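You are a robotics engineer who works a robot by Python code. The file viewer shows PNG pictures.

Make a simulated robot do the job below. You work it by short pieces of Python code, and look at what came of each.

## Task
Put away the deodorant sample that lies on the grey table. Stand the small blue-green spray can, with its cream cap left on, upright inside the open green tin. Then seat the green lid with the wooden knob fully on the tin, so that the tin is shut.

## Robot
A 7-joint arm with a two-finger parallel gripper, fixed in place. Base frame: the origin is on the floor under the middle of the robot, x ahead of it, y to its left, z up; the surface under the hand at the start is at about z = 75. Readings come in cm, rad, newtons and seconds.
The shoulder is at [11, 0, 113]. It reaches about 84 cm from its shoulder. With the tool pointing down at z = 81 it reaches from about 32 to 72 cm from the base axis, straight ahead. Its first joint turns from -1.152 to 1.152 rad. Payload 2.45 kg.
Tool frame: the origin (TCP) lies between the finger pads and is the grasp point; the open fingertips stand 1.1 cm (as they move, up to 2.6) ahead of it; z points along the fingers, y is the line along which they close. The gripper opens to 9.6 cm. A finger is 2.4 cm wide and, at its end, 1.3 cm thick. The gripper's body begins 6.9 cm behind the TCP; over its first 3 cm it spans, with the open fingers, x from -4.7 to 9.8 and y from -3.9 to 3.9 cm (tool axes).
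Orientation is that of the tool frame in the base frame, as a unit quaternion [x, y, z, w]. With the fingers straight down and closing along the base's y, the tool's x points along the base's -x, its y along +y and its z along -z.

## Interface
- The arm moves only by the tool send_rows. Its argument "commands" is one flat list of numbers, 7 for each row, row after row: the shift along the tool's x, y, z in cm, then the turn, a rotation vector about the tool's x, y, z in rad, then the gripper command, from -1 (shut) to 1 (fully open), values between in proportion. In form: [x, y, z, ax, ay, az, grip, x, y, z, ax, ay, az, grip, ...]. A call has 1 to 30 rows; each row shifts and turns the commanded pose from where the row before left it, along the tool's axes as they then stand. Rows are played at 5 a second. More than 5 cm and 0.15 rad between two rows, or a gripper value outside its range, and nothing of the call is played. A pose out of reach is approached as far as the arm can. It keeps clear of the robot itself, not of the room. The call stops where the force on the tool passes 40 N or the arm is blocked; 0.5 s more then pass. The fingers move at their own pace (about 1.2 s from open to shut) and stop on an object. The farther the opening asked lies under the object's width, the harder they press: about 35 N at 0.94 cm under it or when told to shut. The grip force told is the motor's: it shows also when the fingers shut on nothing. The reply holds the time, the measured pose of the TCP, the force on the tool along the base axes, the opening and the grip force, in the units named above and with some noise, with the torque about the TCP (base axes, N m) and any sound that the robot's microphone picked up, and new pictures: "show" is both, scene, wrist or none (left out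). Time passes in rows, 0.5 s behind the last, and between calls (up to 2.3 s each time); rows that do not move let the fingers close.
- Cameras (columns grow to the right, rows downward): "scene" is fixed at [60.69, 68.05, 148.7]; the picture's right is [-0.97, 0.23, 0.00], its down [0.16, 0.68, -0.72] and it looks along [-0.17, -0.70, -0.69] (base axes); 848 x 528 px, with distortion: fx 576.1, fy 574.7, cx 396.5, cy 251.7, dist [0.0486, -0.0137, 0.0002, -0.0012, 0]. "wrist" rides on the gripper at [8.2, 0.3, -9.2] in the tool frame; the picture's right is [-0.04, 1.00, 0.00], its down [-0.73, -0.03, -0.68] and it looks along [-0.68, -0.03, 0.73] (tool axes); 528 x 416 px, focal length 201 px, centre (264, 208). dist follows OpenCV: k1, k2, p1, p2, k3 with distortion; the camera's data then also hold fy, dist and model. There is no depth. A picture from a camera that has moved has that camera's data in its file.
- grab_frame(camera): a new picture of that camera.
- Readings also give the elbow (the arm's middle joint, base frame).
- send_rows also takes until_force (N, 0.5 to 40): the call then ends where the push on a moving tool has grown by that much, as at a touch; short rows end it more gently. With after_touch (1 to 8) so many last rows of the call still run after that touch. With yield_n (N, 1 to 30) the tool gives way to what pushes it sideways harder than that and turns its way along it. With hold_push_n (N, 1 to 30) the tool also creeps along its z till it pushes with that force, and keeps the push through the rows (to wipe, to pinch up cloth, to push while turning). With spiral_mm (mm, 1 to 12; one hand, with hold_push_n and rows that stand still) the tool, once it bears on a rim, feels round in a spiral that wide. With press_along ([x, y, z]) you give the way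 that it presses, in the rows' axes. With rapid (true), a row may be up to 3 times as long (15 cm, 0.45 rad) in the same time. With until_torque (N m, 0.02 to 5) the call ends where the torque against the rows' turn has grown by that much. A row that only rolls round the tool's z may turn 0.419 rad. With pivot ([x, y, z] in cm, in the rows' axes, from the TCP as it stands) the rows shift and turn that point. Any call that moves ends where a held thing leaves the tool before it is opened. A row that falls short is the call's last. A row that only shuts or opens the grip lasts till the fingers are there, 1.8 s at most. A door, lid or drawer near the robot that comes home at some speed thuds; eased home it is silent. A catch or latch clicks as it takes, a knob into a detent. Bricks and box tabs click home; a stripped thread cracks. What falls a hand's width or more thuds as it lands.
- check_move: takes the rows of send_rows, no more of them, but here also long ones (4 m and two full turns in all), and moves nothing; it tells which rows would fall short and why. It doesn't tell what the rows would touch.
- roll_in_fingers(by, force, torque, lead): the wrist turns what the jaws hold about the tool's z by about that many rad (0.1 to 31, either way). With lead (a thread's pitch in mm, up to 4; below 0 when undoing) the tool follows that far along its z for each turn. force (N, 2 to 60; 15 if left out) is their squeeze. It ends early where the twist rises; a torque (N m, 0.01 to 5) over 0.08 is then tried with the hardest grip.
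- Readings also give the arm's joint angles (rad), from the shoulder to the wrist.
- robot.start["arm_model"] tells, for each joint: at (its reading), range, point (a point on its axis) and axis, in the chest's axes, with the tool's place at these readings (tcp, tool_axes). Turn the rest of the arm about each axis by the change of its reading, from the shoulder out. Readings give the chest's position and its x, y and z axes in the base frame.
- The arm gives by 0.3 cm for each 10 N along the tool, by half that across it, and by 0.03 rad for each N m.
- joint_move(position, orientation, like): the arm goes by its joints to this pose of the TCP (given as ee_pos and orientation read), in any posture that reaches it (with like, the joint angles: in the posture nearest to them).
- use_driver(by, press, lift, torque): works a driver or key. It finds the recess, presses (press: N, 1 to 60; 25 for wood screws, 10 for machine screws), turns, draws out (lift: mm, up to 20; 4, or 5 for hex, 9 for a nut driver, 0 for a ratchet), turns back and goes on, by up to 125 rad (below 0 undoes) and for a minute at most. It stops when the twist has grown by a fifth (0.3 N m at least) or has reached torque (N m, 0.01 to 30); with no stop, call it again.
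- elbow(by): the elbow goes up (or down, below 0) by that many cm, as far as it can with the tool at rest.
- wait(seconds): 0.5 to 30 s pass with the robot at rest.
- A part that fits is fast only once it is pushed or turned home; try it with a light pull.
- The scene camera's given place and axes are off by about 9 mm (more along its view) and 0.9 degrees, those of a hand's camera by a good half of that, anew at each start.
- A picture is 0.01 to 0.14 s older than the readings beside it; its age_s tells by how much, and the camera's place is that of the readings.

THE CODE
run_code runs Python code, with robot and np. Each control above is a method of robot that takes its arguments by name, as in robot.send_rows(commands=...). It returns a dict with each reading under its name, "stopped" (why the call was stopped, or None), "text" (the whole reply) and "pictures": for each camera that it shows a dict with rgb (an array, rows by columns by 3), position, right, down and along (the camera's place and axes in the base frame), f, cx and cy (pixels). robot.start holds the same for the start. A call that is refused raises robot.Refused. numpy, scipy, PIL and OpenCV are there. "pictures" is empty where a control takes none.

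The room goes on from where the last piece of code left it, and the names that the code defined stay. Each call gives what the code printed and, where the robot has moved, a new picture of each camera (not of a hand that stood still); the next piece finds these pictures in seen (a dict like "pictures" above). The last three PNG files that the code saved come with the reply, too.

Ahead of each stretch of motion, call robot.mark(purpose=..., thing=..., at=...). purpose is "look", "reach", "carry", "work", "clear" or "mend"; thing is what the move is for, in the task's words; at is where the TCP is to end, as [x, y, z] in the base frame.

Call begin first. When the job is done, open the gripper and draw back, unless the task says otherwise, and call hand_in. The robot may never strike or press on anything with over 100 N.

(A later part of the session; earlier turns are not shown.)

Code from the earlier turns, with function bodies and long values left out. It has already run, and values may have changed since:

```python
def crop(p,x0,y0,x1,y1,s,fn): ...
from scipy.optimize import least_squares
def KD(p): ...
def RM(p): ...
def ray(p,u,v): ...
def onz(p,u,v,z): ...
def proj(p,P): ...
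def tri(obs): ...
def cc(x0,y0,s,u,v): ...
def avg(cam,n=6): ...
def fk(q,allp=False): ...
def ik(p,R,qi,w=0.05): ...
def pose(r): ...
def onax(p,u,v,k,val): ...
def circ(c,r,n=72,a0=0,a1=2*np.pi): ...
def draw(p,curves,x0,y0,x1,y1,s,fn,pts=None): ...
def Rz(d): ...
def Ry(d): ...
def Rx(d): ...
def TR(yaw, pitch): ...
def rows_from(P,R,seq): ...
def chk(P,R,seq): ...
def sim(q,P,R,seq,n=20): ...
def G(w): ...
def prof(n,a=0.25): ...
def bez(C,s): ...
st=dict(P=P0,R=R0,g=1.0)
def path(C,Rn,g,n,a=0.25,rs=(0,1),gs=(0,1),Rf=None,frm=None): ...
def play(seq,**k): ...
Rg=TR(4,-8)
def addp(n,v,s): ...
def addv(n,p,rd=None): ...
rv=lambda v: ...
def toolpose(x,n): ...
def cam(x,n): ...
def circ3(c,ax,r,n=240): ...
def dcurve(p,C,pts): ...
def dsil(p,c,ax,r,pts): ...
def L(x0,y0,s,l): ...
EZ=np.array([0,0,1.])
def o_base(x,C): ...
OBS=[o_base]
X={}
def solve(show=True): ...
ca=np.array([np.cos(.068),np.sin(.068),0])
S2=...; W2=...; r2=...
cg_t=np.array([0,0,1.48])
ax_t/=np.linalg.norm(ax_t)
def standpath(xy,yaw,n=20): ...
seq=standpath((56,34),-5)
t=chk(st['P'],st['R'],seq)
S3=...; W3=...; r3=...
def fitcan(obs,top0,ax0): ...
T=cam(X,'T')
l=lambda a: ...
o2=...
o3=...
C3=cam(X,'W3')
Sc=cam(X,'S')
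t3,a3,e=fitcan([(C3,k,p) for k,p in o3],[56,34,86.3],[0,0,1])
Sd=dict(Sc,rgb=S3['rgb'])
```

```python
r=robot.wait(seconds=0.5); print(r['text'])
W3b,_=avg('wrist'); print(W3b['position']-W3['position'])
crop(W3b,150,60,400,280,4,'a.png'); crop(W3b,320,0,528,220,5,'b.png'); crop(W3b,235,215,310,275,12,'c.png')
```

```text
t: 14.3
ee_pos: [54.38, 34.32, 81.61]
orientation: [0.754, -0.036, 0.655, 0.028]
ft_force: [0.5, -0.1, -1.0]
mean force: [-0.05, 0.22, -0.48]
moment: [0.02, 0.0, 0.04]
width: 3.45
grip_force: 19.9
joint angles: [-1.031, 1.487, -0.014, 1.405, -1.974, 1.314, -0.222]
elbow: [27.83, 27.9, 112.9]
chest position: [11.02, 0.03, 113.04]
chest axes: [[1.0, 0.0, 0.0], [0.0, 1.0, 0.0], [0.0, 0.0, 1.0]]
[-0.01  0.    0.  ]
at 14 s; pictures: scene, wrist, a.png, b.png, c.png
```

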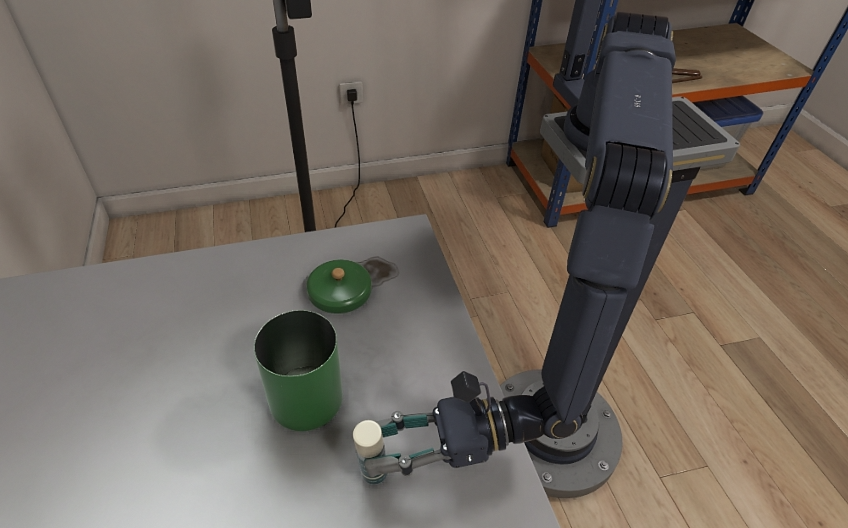

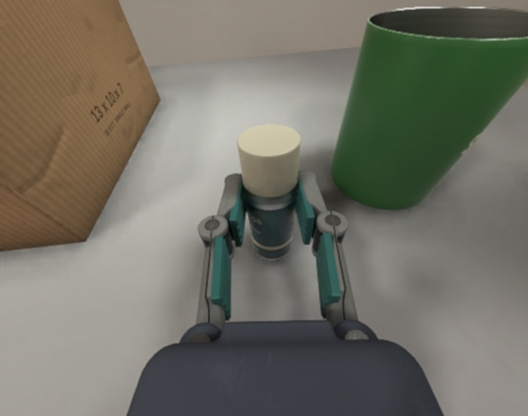

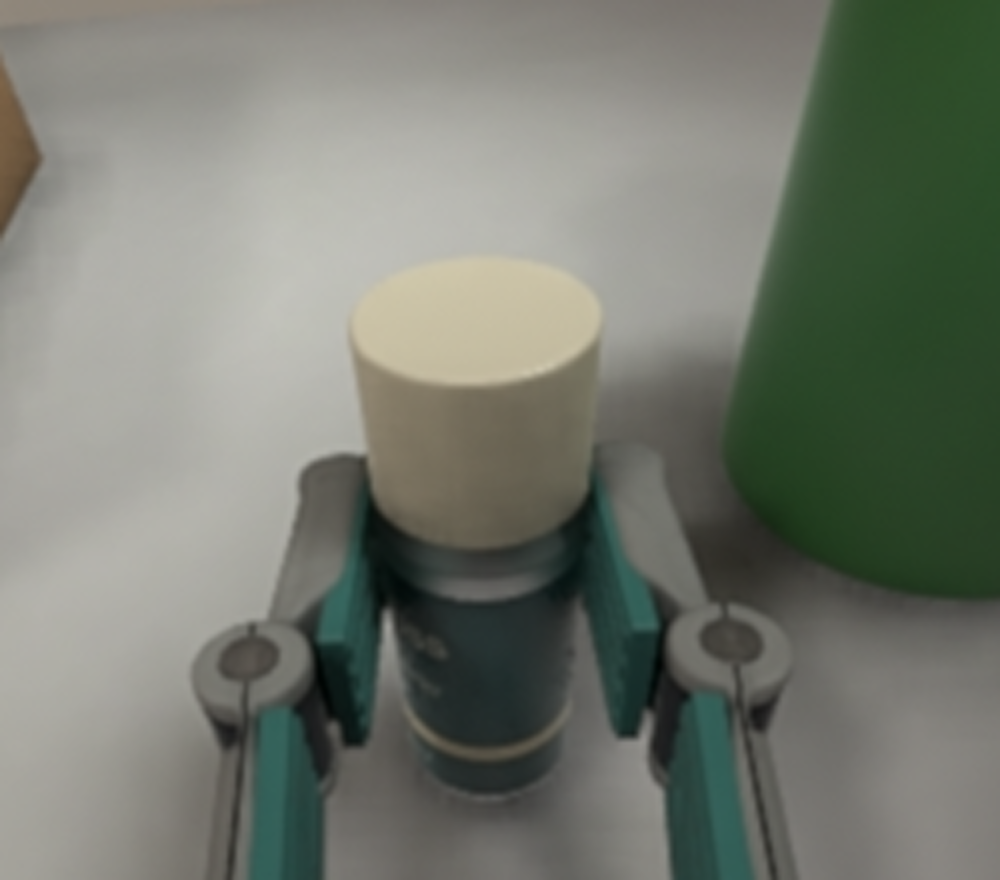

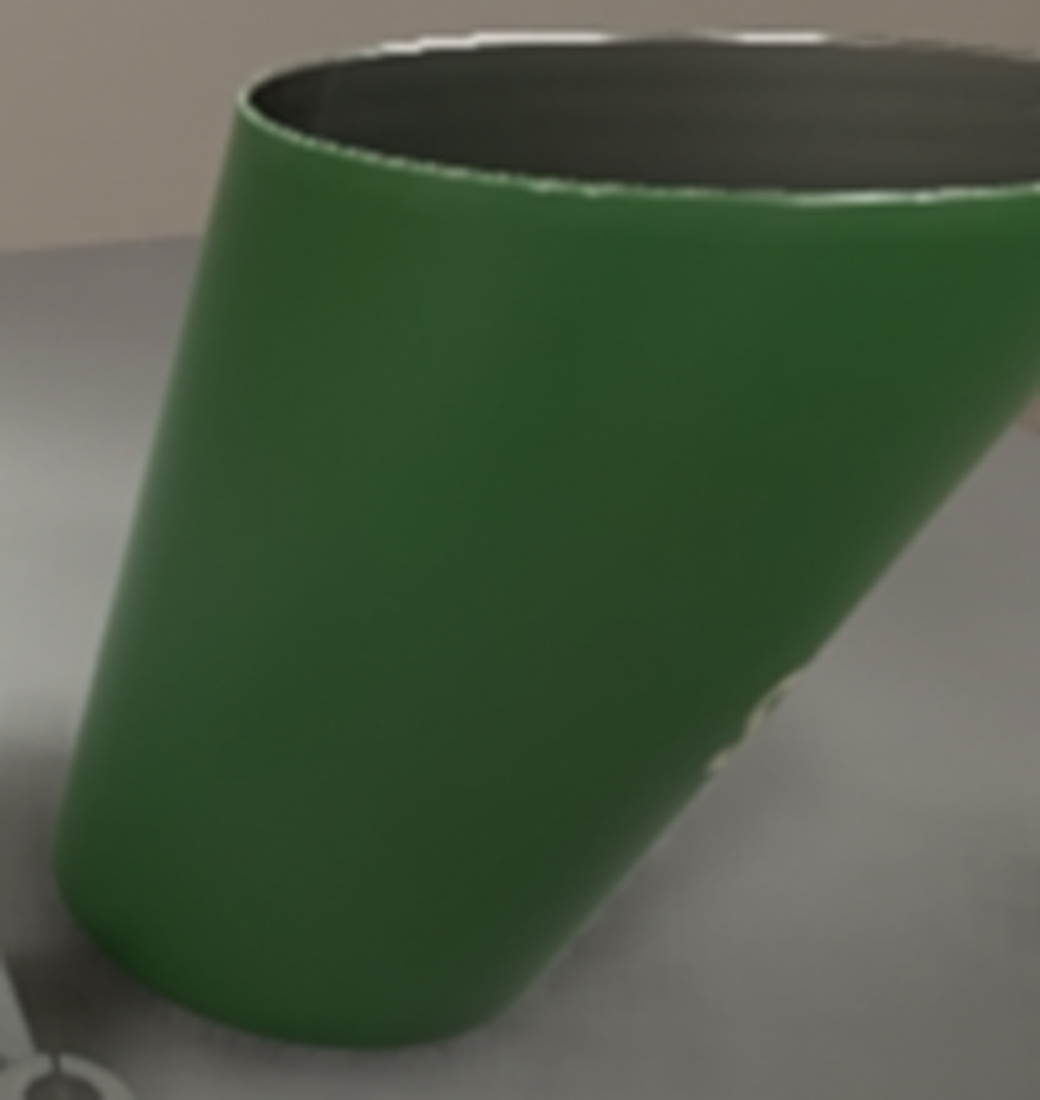

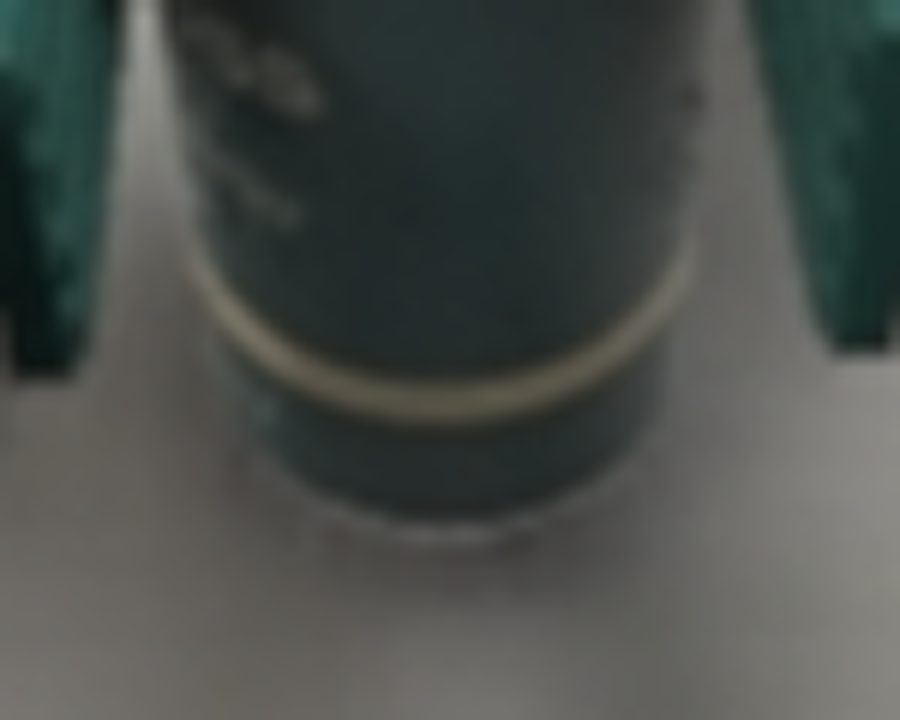

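```python
addp('c3',[56.7,34.1,85.3],2);addp('a3',[.07,0],.3);addp('dz35',1.5,.3);addp('c2',[4.5,0,1],2);addp('a2',[0,-.13],.3)
rimW3=L(320,0,5,[(243,102),(280,73),(400,47),(540,37),(780,38),(300,135),(400,163),(550,186),(700,196),(860,199),(1020,190)])
botW3=L(320,0,5,[(55,890),(90,945),(160,1000),(260,1040),(360,1051),(450,1037)])
def canobs(o,nm,p,t,a,x,obs):
    ss=[0,*x['s']]; rc=x['rc'][0]
    o[nm]=np.concatenate([dsil(p,t-a*4,a,rc,pts) if k<0 else dcurve(p,circ3(t-a*ss[k],a,rc,80),pts) for k,pts in obs])
l3=lambda a:L(335,405,10,a)
oS3=[(0,l3([(178,290),(215,195),(330,148),(430,185),(467,275),(425,372),(315,418),(215,383)])),(1,l3([(240,510),(290,530)])),(3,l3([(290,708),(370,738),(440,720),(475,692)]))]
def o_3(x,C):
    zt=x['zt'][0]; o={}
    rim=circ3([*x['tin'],x['zr'][0]],EZ,x['rt'][0]); bot=circ3([*x['tin'],zt],EZ,x['rb'][0])
    o['rimW3']=dcurve(C['W3'],rim,rimW3);o['botW3']=dcurve(C['W3'],bot,botW3)
    o['box3']=(proj(C['W3'],[*x['boxc'],zt])[0]-cc(0,0,2.5,216,603))*.7
    a=np.r_[x['a3'],1];a/=np.linalg.norm(a); canobs(o,'c3W',C['W3'],x['c3'],a,x,o3); canobs(o,'c3S',C['S'],x['c3'],a,x,oS3)
    a=np.r_[1,x['a2']];a/=np.linalg.norm(a); canobs(o,'c2W',C['T'],x['c2'],a,x,o2)
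    k=x['kn'];h=3.45/2+x['dw'][0]+k[1]; K=np.array([[k[0],-h,k[2]+x['dz35'][0]],[k[0],h,k[2]+x['dz35'][0]]])
    o['k35']=(proj(C['T'],K)-l([(248,658),(731,641)])).ravel()
    Pt,Rt=toolpose(x,'W3'); o['k35S']=(proj(C['S'],Pt+K@Rt.T)-l3([(693,565),(620,107)])).ravel()*.7
    return o
OBS.append(o_3); solve()
```

```text
wt [ 0.289 -0.415  0.291] +- [0.052 0.025 0.074]
wr [-0.004  0.002  0.006] +- [0.001 0.002 0.002]
stt [ 0.543  0.138 -0.002] +- [0.247 0.198 0.225]
sr [ 0.004  0.002 -0.001] +- [0.003 0.002 0.003]
zt [74.996] +- [0.091]
tin [63.254 21.035] +- [0.057 0.059]
rt [5.208] +- [0.019]
zr [88.391] +- [0.067]
rb [5.205] +- [0.031]
can [61.439 34.451] +- [0.06  0.057]
cyaw [0.068] +- [0.004]
rc [1.732] +- [0.01]
s [2.784 3.876 8.253 9.853] +- [0.019 0.023 0.036 0.043]
corner [ 35.349 -14.692] +- [0.138 0.172]
boxc [58.564 52.148] +- [0.08 0.11]
edge [-0.] +- [0.2]
tipx [1.152] +- [0.021]
tipz [1.044] +- [0.07]
basez [-3.243] +- [0.072]
dz7 [0.964] +- [0.028]
kn [ 1.298  1.2   -3.634] +- [0.065 0.039 0.077]
dw [0.059] +- [0.026]
W0t [ 0.02   0.026 -0.013] +- [0.063 0.066 0.066]
W0r [-0.001 -0.     0.001] +- [0.002 0.002 0.002]
W1t [ 0.012  0.013 -0.038] +- [0.066 0.052 0.057]
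W1r [0.    0.001 0.   ] +- [0.002 0.002 0.002]
W2t [ 0. -0.  0.] +- [0.07 0.07 0.07]
W2r [0. 0. 0.] +- [0.002 0.002 0.002]
W3t [-0.037 -0.041  0.054] +- [0.066 0.052 0.064]
W3r [ 0.    -0.    -0.001] +- [0.002 0.002 0.002]
c3 [56.602 34.054 85.317] +- [0.062 0.055 0.073]
a3 [ 0.073 -0.013] +- [0.004 0.004]
dz35 [1.524] +- [0.035]
c2 [ 4.549 -0.058  0.944] +- [0.053 0.018 0.08 ]
a2 [-0.016 -0.127] +- [0.004 0.005]
{'rimS': 0.3, 'rimW0': 0.5, 'rimW1': 0.21, 'botS': 0.25, 'botW0': 0.23, 'botW1': 0.29, 'rb': 0.22, 'cW0': 0.46, 'cS0': 0.25, 'cW1': 0.16, 'cS1': 0.23, 'cW2': 0.24, 'cS2': 0.25, 'cW3': 0.11, 'cS3': 0.19, 'cW4': 0.3, 'cS4': 0.42, 'cW0s': 0.2, 'silW': 0.4, 'silS': 0.24, 'silW0': 0.12, 'corner': 0.1, 'box': 0.28, 'f96': 0.61, 'f70': 0.5, 'fS': 0.22, 'rimW3': 0.33, 'botW3': 0.26, 'box3': 0.17, 'c3W': 0.44, 'c3S': 0.4, 'c2W': 0.5, 'k35': 0.38, 'k35S': 0.33}
at 14 s; pictures: none, as the robot has not moved
```

```python
a=np.r_[X['a3'],1];a/=np.linalg.norm(a); foot=X['c3']-a*10.15
w=np.cross(a,EZ); off=pose(r)[0]-st['P']; piv=foot-off
seq=[]
for u in (.3,.7,1): 
    Q=rv(w*u); seq.append((piv+Q@(st['P']-piv),Q@st['R'],st['g']))
for i in range(1,7): seq.append((seq[2][0]-EZ*0.12*i,seq[2][1],st['g']))
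t=chk(st['P'],st['R'],seq); print(t,foot)
if 'every row' in t:
    robot.mark(purpose='carry',thing='small blue-green spray can',at=[float(v) for v in seq[4][0]])
    r=play(seq,until_force=2.5)
    S4,_=avg('scene'); W4,_=avg('wrist'); r4=r
    crop(W4,150,60,400,280,4,'a.png'); crop(S4,335,405,425,495,10,'b.png')
```

```text
every row is in reach [55.858 34.184 75.195]
t: 16.2
ee_pos: [54.11, 34.36, 81.48]
orientation: [0.73, -0.032, 0.682, 0.032]
ft_force: [-0.2, -0.5, -0.5]
moment: [0.01, -0.01, 0.01]
width: 3.45
grip_force: 19.5
joint angles: [-0.949, 1.545, 0.117, 1.361, -2.093, 1.485, -0.267]
elbow: [29.24, 26.61, 110.99]
joints allow a turn about the tool's z of: [3.665, -2.793]
chest position: [11.02, 0.03, 113.04]
chest axes: [[1.0, 0.0, 0.0], [0.0, 1.0, 0.0], [0.0, 0.0, 1.0]]
stopped in row 7: the force on the tool changed by as much as was asked; the commanded pose now lies on the row's line, as far along as the tool got
err [0.035 0.151 0.522] [ 0.003  0.002 -0.003]
at 16 s; pictures: scene, wrist, a.png, b.png
```

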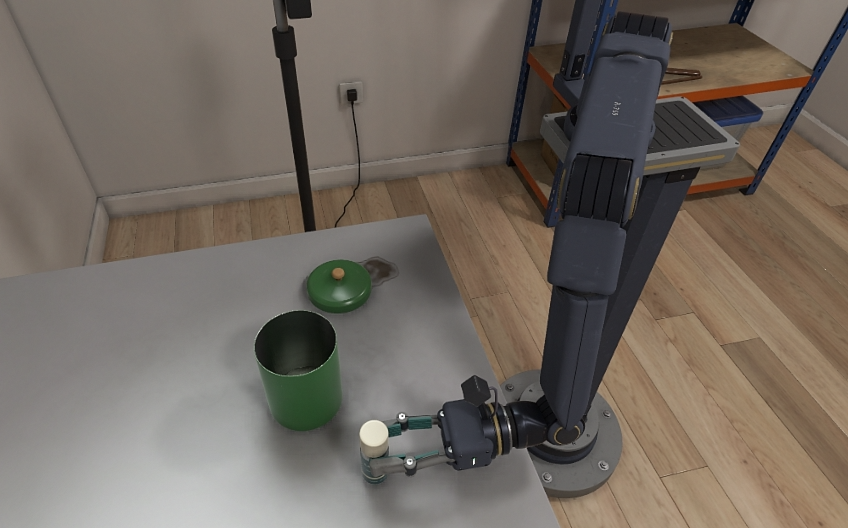

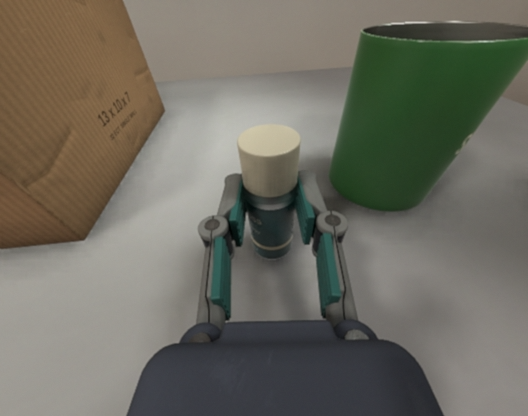

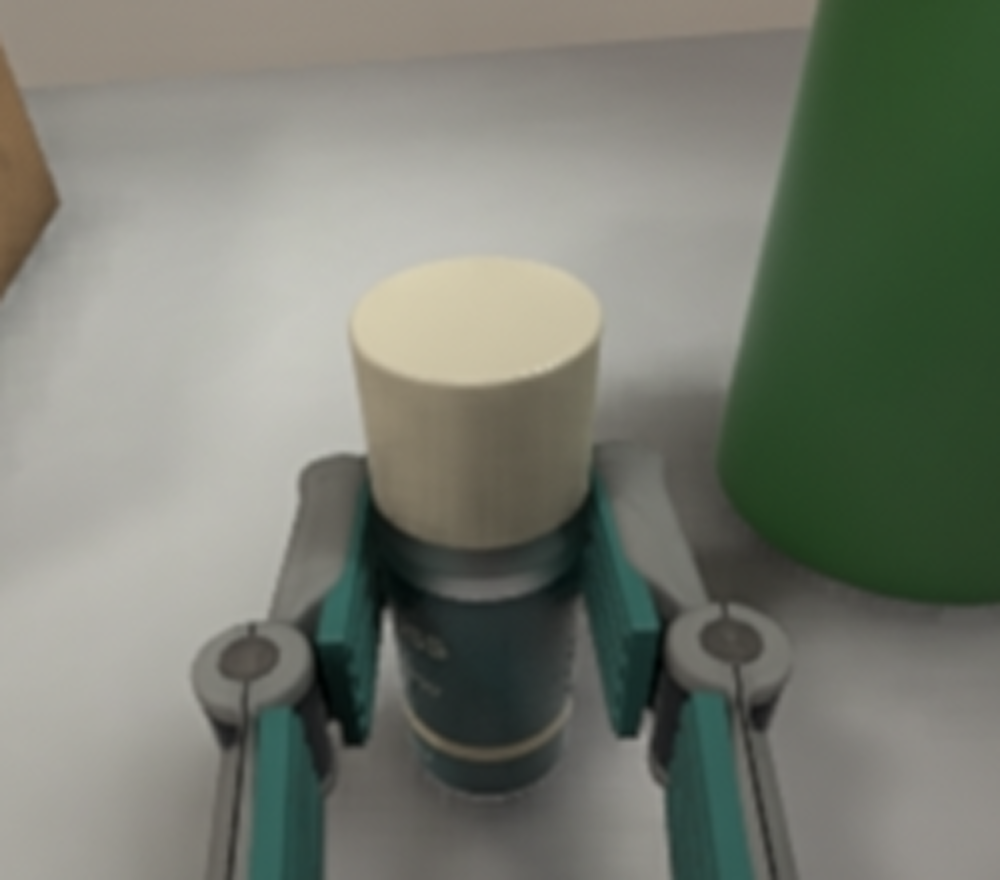

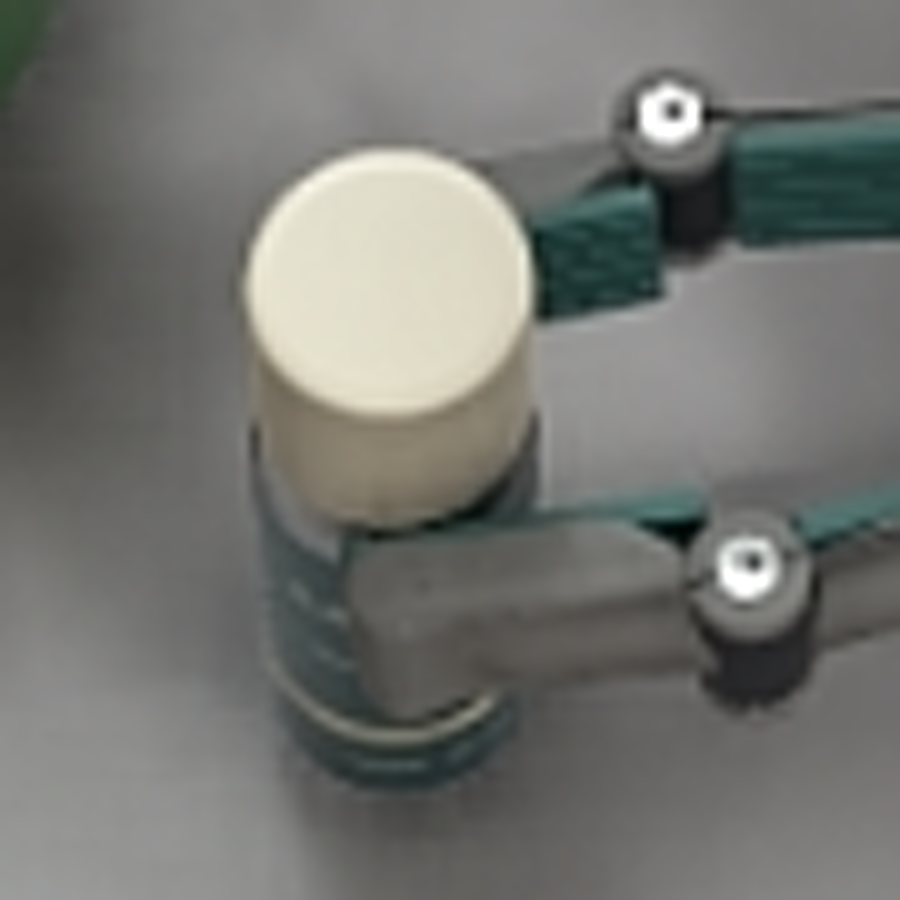

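```python
st['P']=np.r_[seq[-1][0][:2],r4['ee_pos'][2]]; st['R']=seq[-1][1]
cxy=np.array([55.9,34.2]); gp2=np.array([*cxy,85.25-2.25]); Rv=TR(-5,0)
s0=[(st['P'],st['R'],G(6))]
s1=path([st['P']+[0,0,2.5],gp2+[0,0,2],gp2],Rv,G(6),19,a=0.25,frm=s0[0])
ws=[7,8,8.2]+[8.2]*11+[7.8,7.2,6.6,6,6]
seq=s0+[(p,R,G(w)) for (p,R,g),w in zip(s1,ws)]
t=chk(st['P'],st['R'],seq); print(t)
if 'every row' in t:
    robot.mark(purpose='reach',thing='small blue-green spray can',at=[float(v) for v in gp2])
    r=play(seq)
    S5,_=avg('scene'); W5,_=avg('wrist'); r5=r
    crop(W5,150,100,400,340,4,'a.png'); crop(S5,320,390,430,500,9,'b.png')
```

```text
every row is in reach
t: 21.2
ee_pos: [55.91, 34.31, 83.16]
orientation: [0.999, -0.042, -0.001, -0.003]
ft_force: [-1.0, -0.3, 0.3]
moment: [-0.01, -0.02, -0.01]
width: 5.94
grip_force: 0.2
joint angles: [-0.3, 1.381, 0.819, 1.009, -0.942, 1.08, -1.984]
elbow: [41.03, 11.42, 117.3]
joints allow a turn about the tool's z of: [5.76, -1.047]
chest position: [11.02, 0.03, 113.04]
chest axes: [[1.0, 0.0, 0.0], [0.0, 1.0, 0.0], [0.0, 0.0, 1.0]]
err [0.01 0.11 0.16] [0.006 0.002 0.003]
at 21 s; pictures: scene, wrist, a.png, b.png
```

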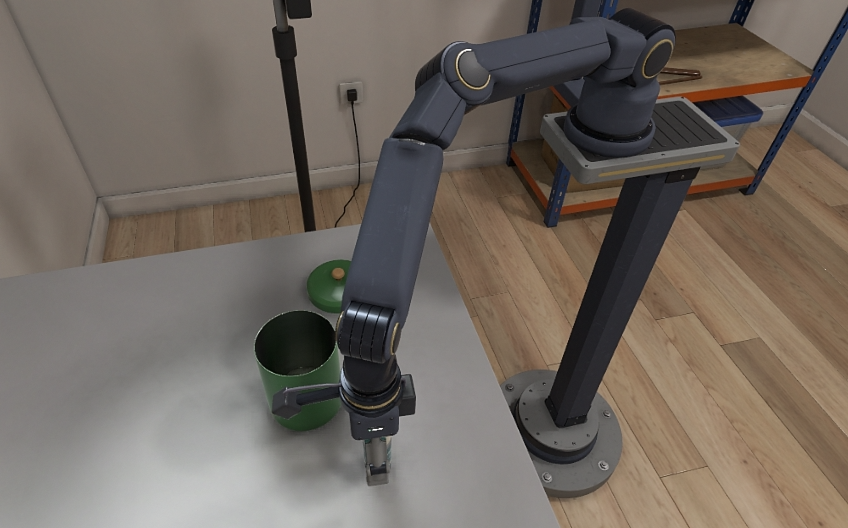

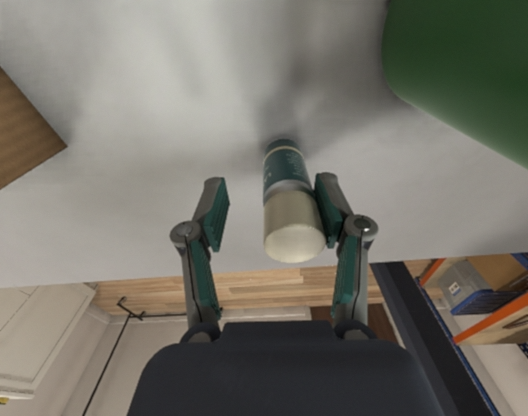

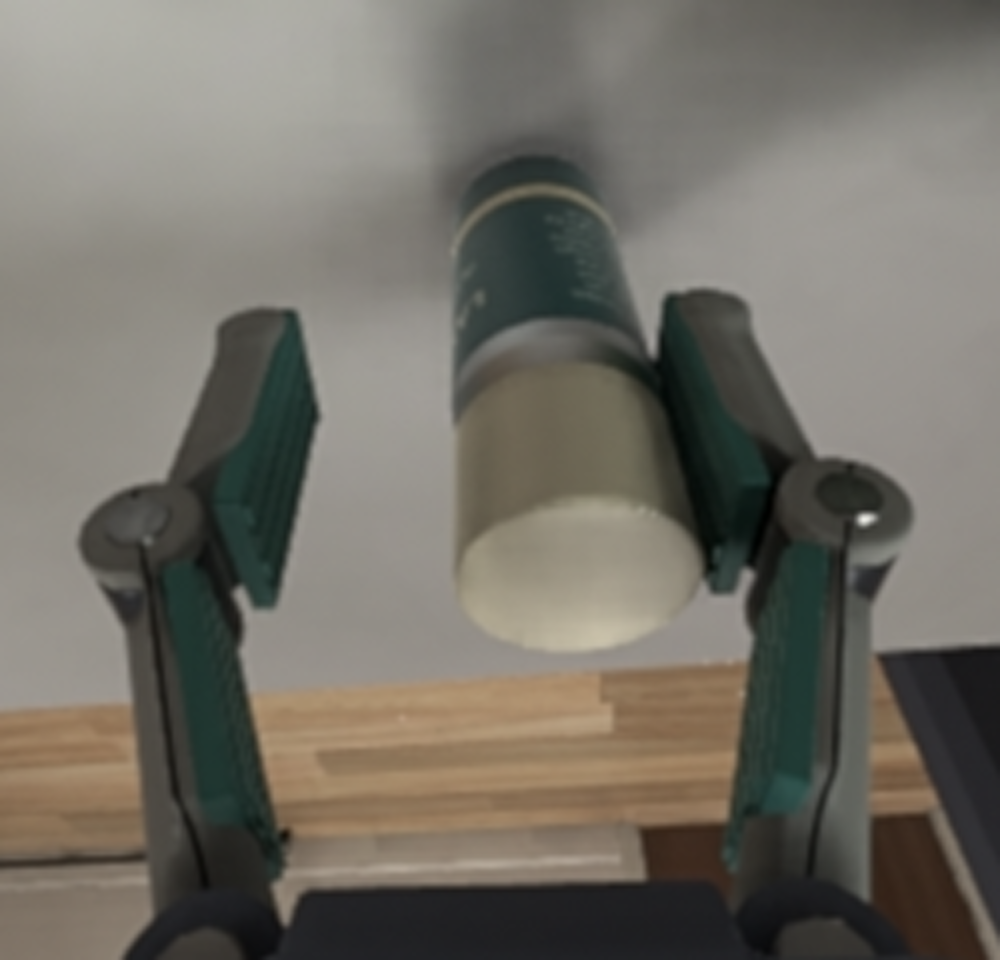

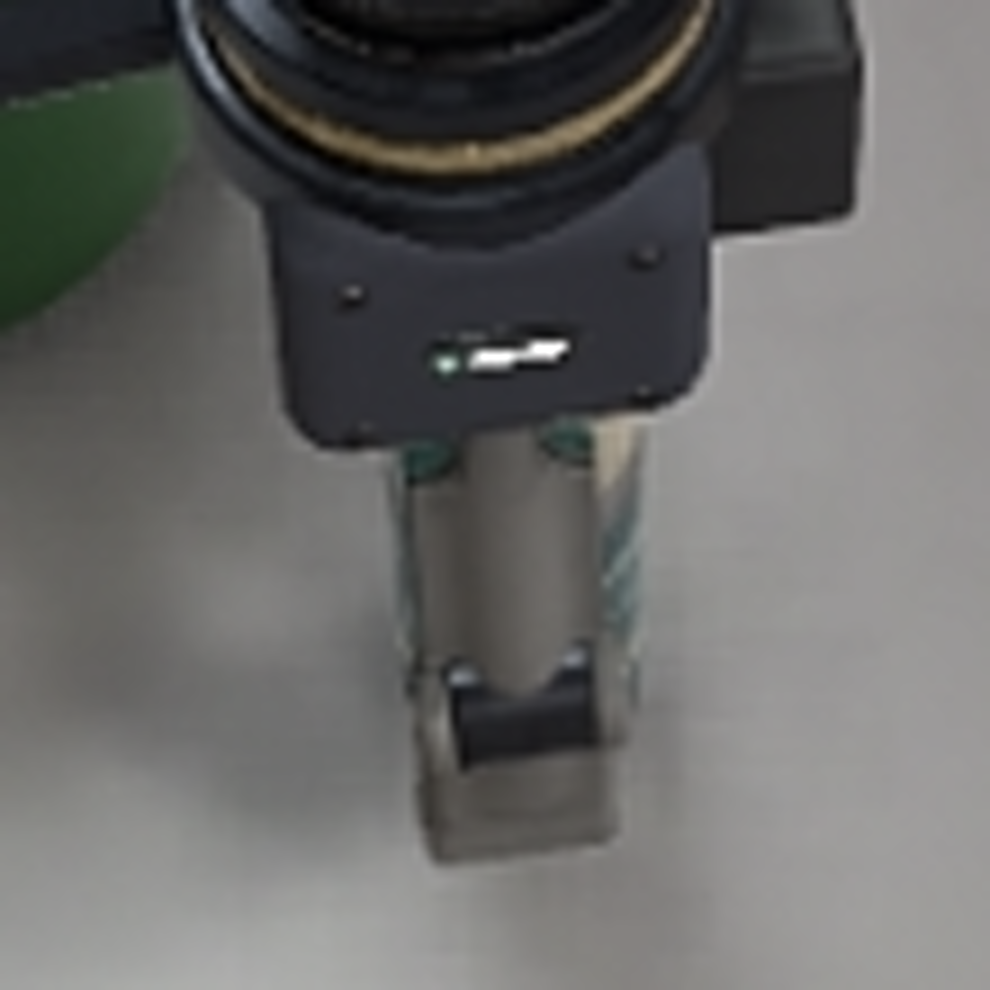

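```python
addv('W5',W5,pose(r5)); l5=lambda a:L(150,100,4,a)
o5=[(0,l5([(456,582),(490,525),(585,495),(660,514),(703,570),(665,624),(570,651),(490,631)])),(1,l5([(490,387),(560,362),(630,377)])),(2,l5([(485,342),(555,316),(620,333)])),(3,l5([(475,215),(535,190),(590,204)])),(4,l5([(490,167),(535,155),(570,163)])),(-1,l5([(451,255),(455,450),(455,560),(614,232),(668,415),(699,535)]))]
print(fitcan([(cam(X,'T'),k,p) for k,p in o5],[0,1,-2.1],[0,0,-1]))
t5,a5,e=fitcan([(cam(X,'W5'),k,p) for k,p in o5],[56,33.3,85.3],[0,0,1]); print(t5,a5,e)
Sd=dict(cam(X,'S'),rgb=S5['rgb'])
draw(Sd,[circ([*X['tin'],X['zr'][0]],X['rt'][0]),circ([*X['tin'],75],X['rt'][0])],230,240,430,440,5,'a.png')
```

```text
(array([-0.711,  1.223, -2.061]), array([-0.014, -0.001, -1.   ]), np.float64(0.4483072123120291))
[55.12  33.185 85.143] [-0.013 -0.004  1.   ] 0.44821132925811114
at 21 s; pictures: a.png
```

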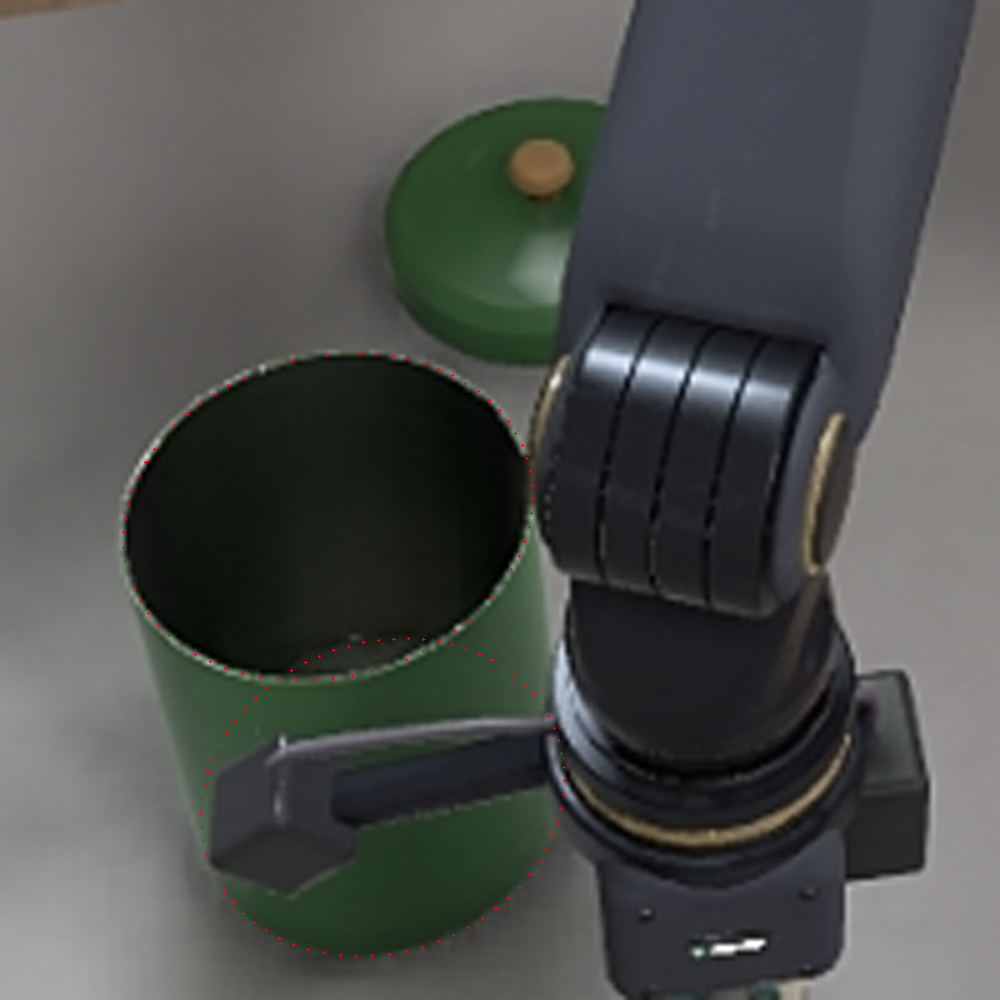

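```python
tg=st['P']+np.array([55.22-55.91,33.2-34.31,-0.05])
seq=path([tg],Rv,G(6),3,a=.5); seq[-1]=(tg,Rv,G(5.2))
seq+=[(tg,Rv,G(2.75))]
robot.mark(purpose='reach',thing='small blue-green spray can',at=[55.22,33.2,83.1])
r=play(seq)
S6,_=avg('scene'); W6,_=avg('wrist'); r6=r
crop(W6,150,100,400,340,4,'a.png')
```

```text
t: 22.7
ee_pos: [55.16, 33.15, 83.07]
orientation: [0.999, -0.046, 0.0, 0.001]
ft_force: [0.0, 0.6, 0.3]
moment: [0.0, 0.01, 0.0]
width: 3.44
grip_force: 22.6
joint angles: [-0.272, 1.351, 0.806, 1.091, -0.949, 1.051, -1.946]
elbow: [41.21, 10.52, 118.14]
joints allow a turn about the tool's z of: [5.76, -1.047]
chest position: [11.02, 0.03, 113.04]
chest axes: [[1.0, 0.0, 0.0], [0.0, 1.0, 0.0], [0.0, 0.0, 1.0]]
err [-0.05  0.06  0.12] [-0.002  0.    -0.005]
at 23 s; pictures: scene, wrist, a.png
```

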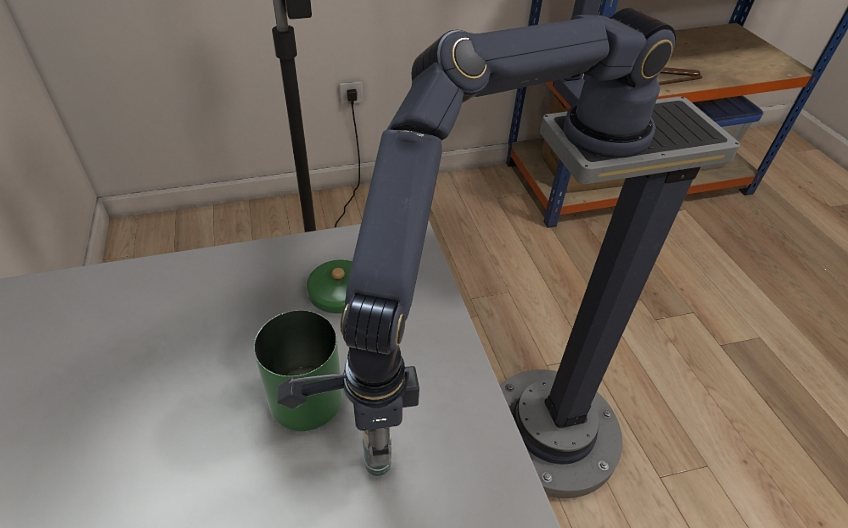

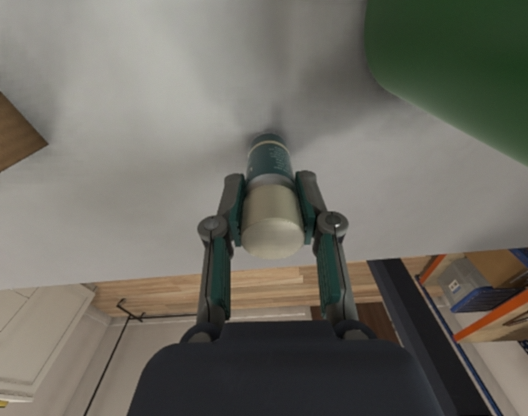

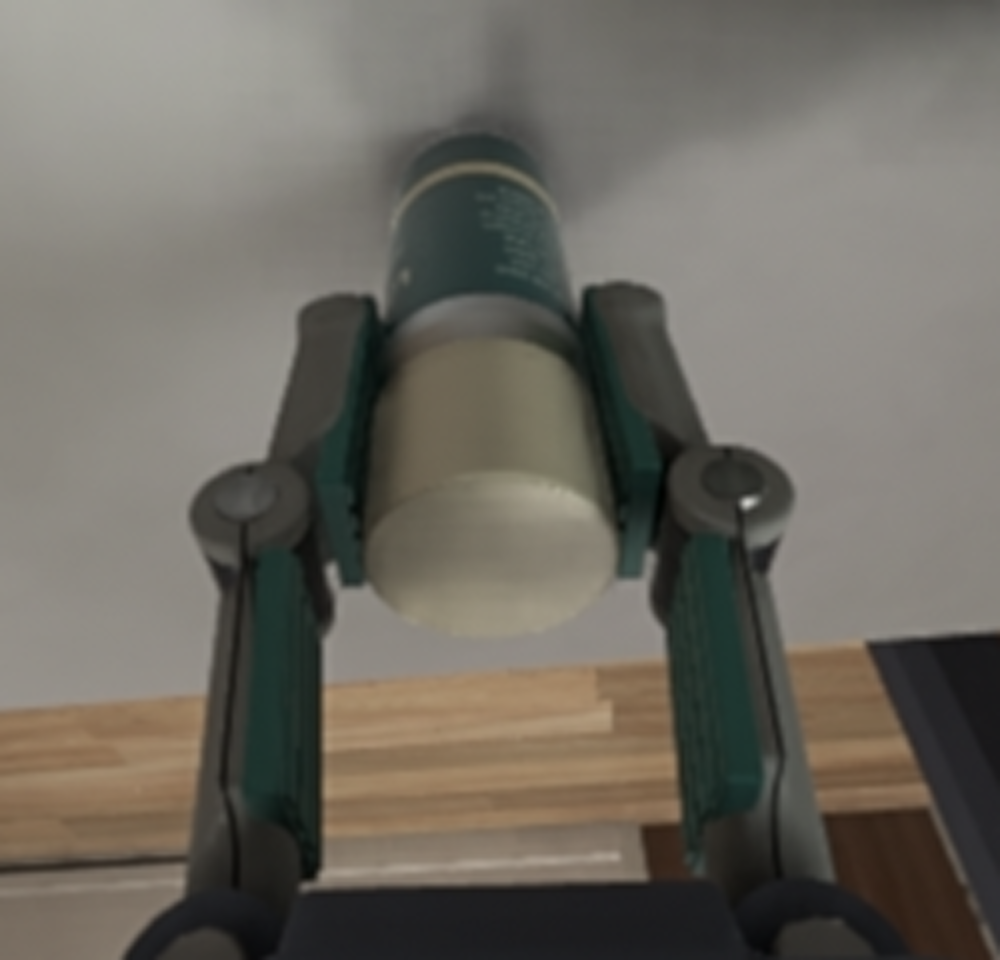

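```python
tin=X['tin'].copy(); P=st['P']
seq=path([P+[0,0,19],np.r_[P[:2]*.8+tin*.2,102],np.r_[tin,102],np.r_[tin,97.8]],Rv,st['g'],18,a=.35)
print([(round(np.linalg.norm(p[:2]-tin),1),round(p[2]-8.0-88.4,1)) for p,_,_ in seq])
t=chk(st['P'],st['R'],seq); print(t)
if 'every row' in t:
    robot.mark(purpose='carry',thing='small blue-green spray can',at=[float(tin[0]),float(tin[1]),83.2])
    r=play(seq)
    S7,_=avg('scene'); W7,_=avg('wrist'); r7=r
    crop(W7,150,40,400,280,4,'a.png'); crop(S7,210,260,390,440,6,'b.png')
```

```text
[(np.float64(14.5), np.float64(-12.9)), (np.float64(14.5), np.float64(-11.5)), (np.float64(14.4), np.float64(-9.2)), (np.float64(14.3), np.float64(-6.4)), (np.float64(13.9), np.float64(-3.5)), (np.float64(13.2), np.float64(-0.6)), (np.float64(12.1), np.float64(1.7)), (np.float64(10.6), np.float64(3.2)), (np.float64(8.9), np.float64(4.1)), (np.float64(6.9), np.float64(4.5)), (np.float64(4.9), np.float64(4.5)), (np.float64(3.0), np.float64(4.2)), (np.float64(1.6), np.float64(3.6)), (np.float64(0.7), np.float64(2.9)), (np.float64(0.2), np.float64(2.3)), (np.float64(0.0), np.float64(1.8)), (np.float64(0.0), np.float64(1.5)), (np.float64(0.0), np.float64(1.4))]
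every row is in reach
t: 26.7
ee_pos: [63.2, 21.11, 97.94]
orientation: [0.999, -0.046, 0.0, 0.001]
ft_force: [-0.6, 0.1, -0.5]
moment: [0.0, -0.01, 0.0]
width: 3.44
grip_force: 21.6
joint angles: [0.0, 1.127, 0.908, 1.028, -0.827, 1.316, -2.278]
elbow: [41.09, 2.42, 125.4]
joints allow a turn about the tool's z of: [5.934, -0.698]
chest position: [11.02, 0.03, 113.04]
chest axes: [[1.0, 0.0, 0.0], [0.0, 1.0, 0.0], [0.0, 0.0, 1.0]]
err [-0.054  0.075  0.14 ] [-0.002  0.    -0.005]
at 27 s; pictures: scene, wrist, a.png, b.png
```

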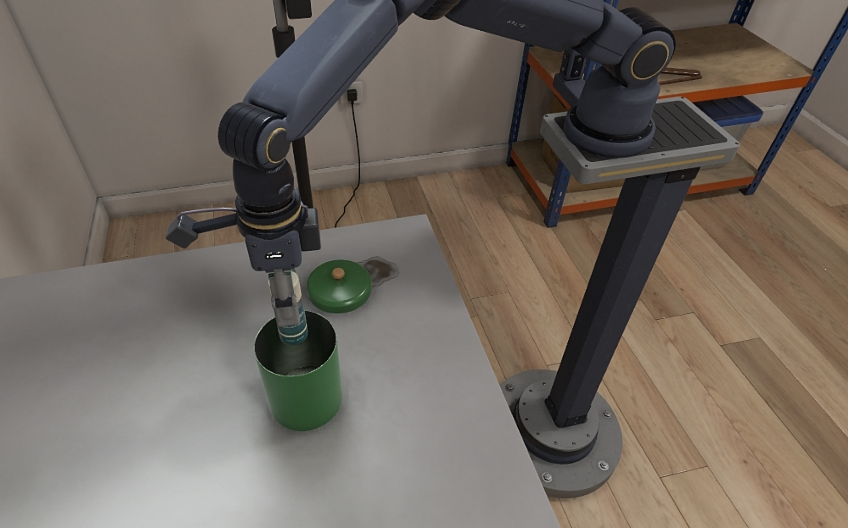

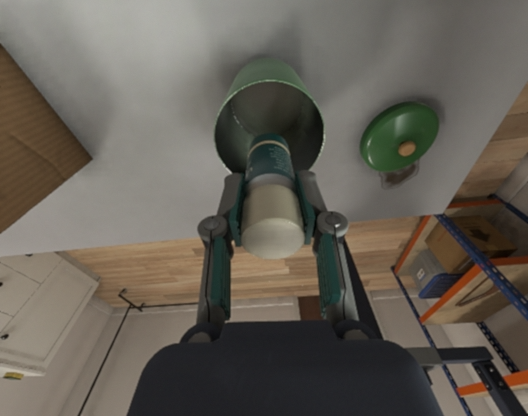

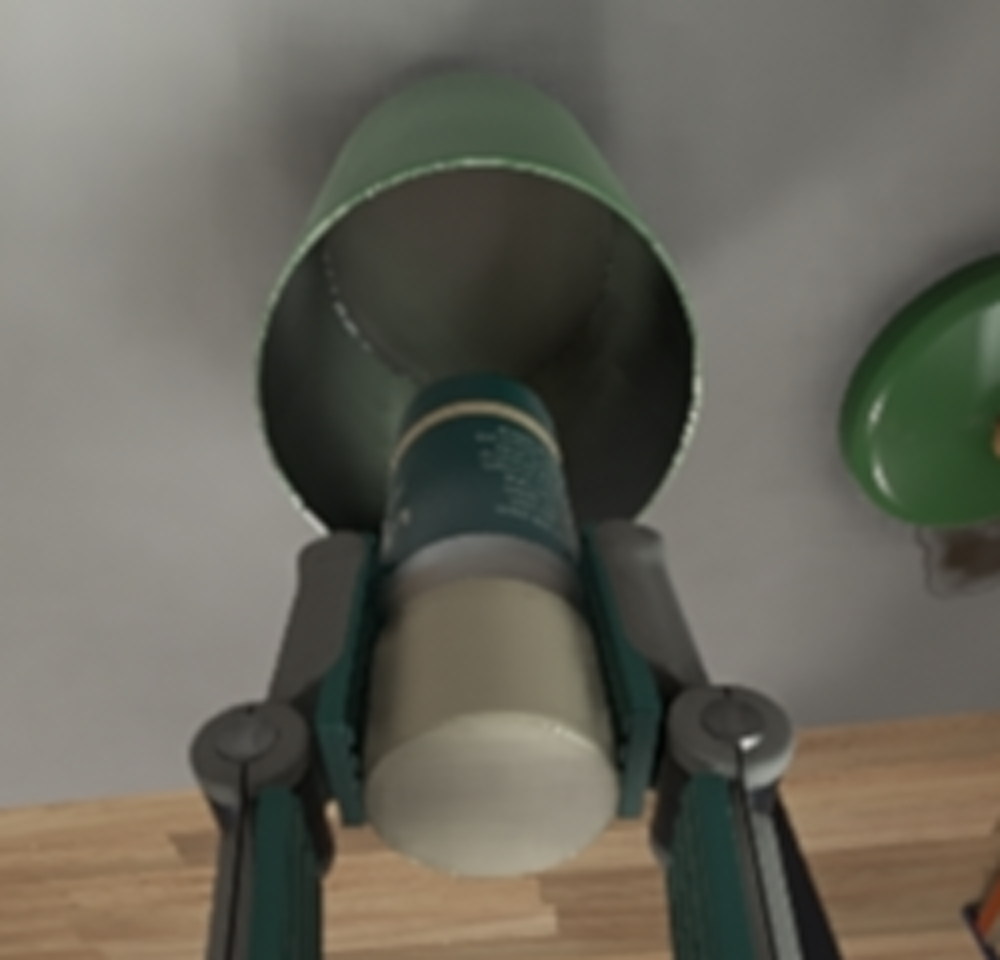

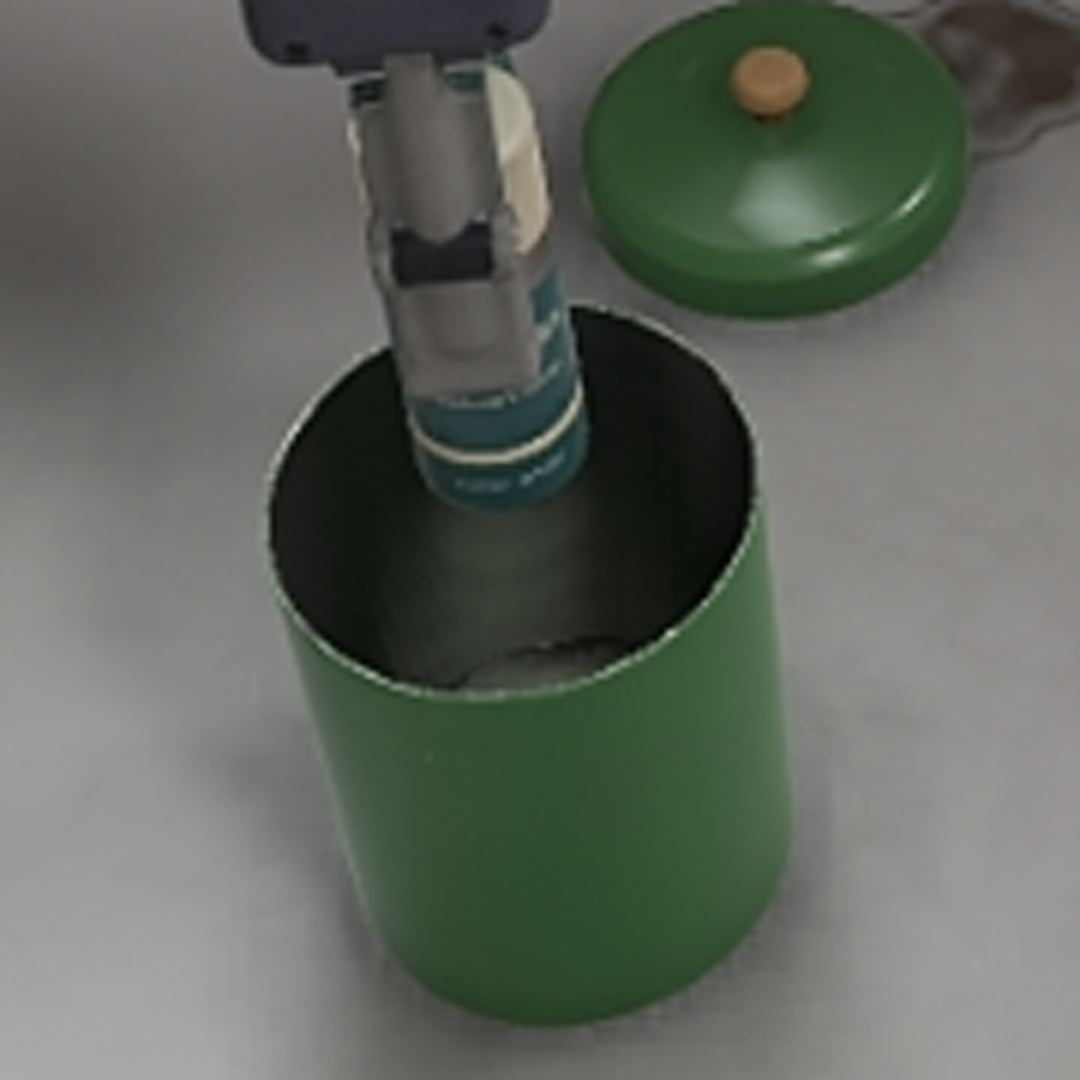

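```python
addv('W7',W7,pose(r7)); C7=cam(X,'W7')
rimW7=L(150,40,4,[(315,522),(275,455),(259,380),(272,305),(315,237),(372,192),(475,161),(560,175),(640,230),(685,305),(698,385),(680,458)])
Q=np.array([onz(C7,u,v,X['zr'][0]) for u,v in rimW7]); s=least_squares(lambda c:np.hypot(Q[:,0]-c[0],Q[:,1]-c[1])-c[2],[62,21,5]); print(s.x,np.std(s.fun))
assert np.linalg.norm(s.x[:2]-tin)<.25
seq=path([np.r_[tin,84.2]],Rv,st['g'],14,a=.3)
t=chk(st['P'],st['R'],seq+[(np.r_[tin,82.4],Rv,st['g'])]); print(t)
if 'every row' in t:
    r=play(seq)
    if not r['stopped'] and np.linalg.norm(r['ft_force'])<2.5:
        seq=[(np.r_[tin,z],Rv,st['g']) for z in (83.9,83.6,83.4,83.25,83.1,82.95,82.8,82.65,82.5)]
        r=play(seq,until_force=2.5)
    S8,_=avg('scene'); W8,_=avg('wrist'); r8=r
    crop(W8,0,0,528,416,2.5,'a.png'); crop(S8,210,260,390,440,6,'b.png')
```

```text
[63.237 21.019  5.171] 0.023723104009285463
every row is in reach
t: 29.8
ee_pos: [63.14, 21.15, 84.28]
orientation: [0.999, -0.046, 0.001, 0.001]
ft_force: [0.3, 0.5, -1.6]
moment: [0.0, 0.04, -0.01]
width: 3.44
grip_force: 21.5
joint angles: [-0.03, 1.358, 0.827, 1.023, -0.941, 1.101, -2.238]
elbow: [42.92, 2.99, 117.99]
joints allow a turn about the tool's z of: [5.934, -0.873]
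chest position: [11.02, 0.03, 113.04]
chest axes: [[1.0, 0.0, 0.0], [0.0, 1.0, 0.0], [0.0, 0.0, 1.0]]
err [-0.114  0.115  0.08 ] [-0.002 -0.002 -0.005]
t: 31.4
ee_pos: [63.26, 21.07, 83.45]
orientation: [0.999, -0.046, 0.0, 0.001]
ft_force: [-0.2, 0.3, 0.5]
moment: [0.01, 0.01, 0.01]
width: 3.44
grip_force: 22.2
joint angles: [-0.035, 1.375, 0.82, 1.011, -0.942, 1.091, -2.241]
elbow: [42.94, 3.19, 117.61]
joints allow a turn about the tool's z of: [5.934, -0.698]
chest position: [11.02, 0.03, 113.04]
chest axes: [[1.0, 0.0, 0.0], [0.0, 1.0, 0.0], [0.0, 0.0, 1.0]]
stopped in row 6: the force on the tool changed by as much as was asked; the commanded pose now lies on the row's line, as far along as the tool got
err [0.006 0.035 0.95 ] [-0.002  0.    -0.005]
at 31 s; pictures: scene, wrist, a.png, b.png
```

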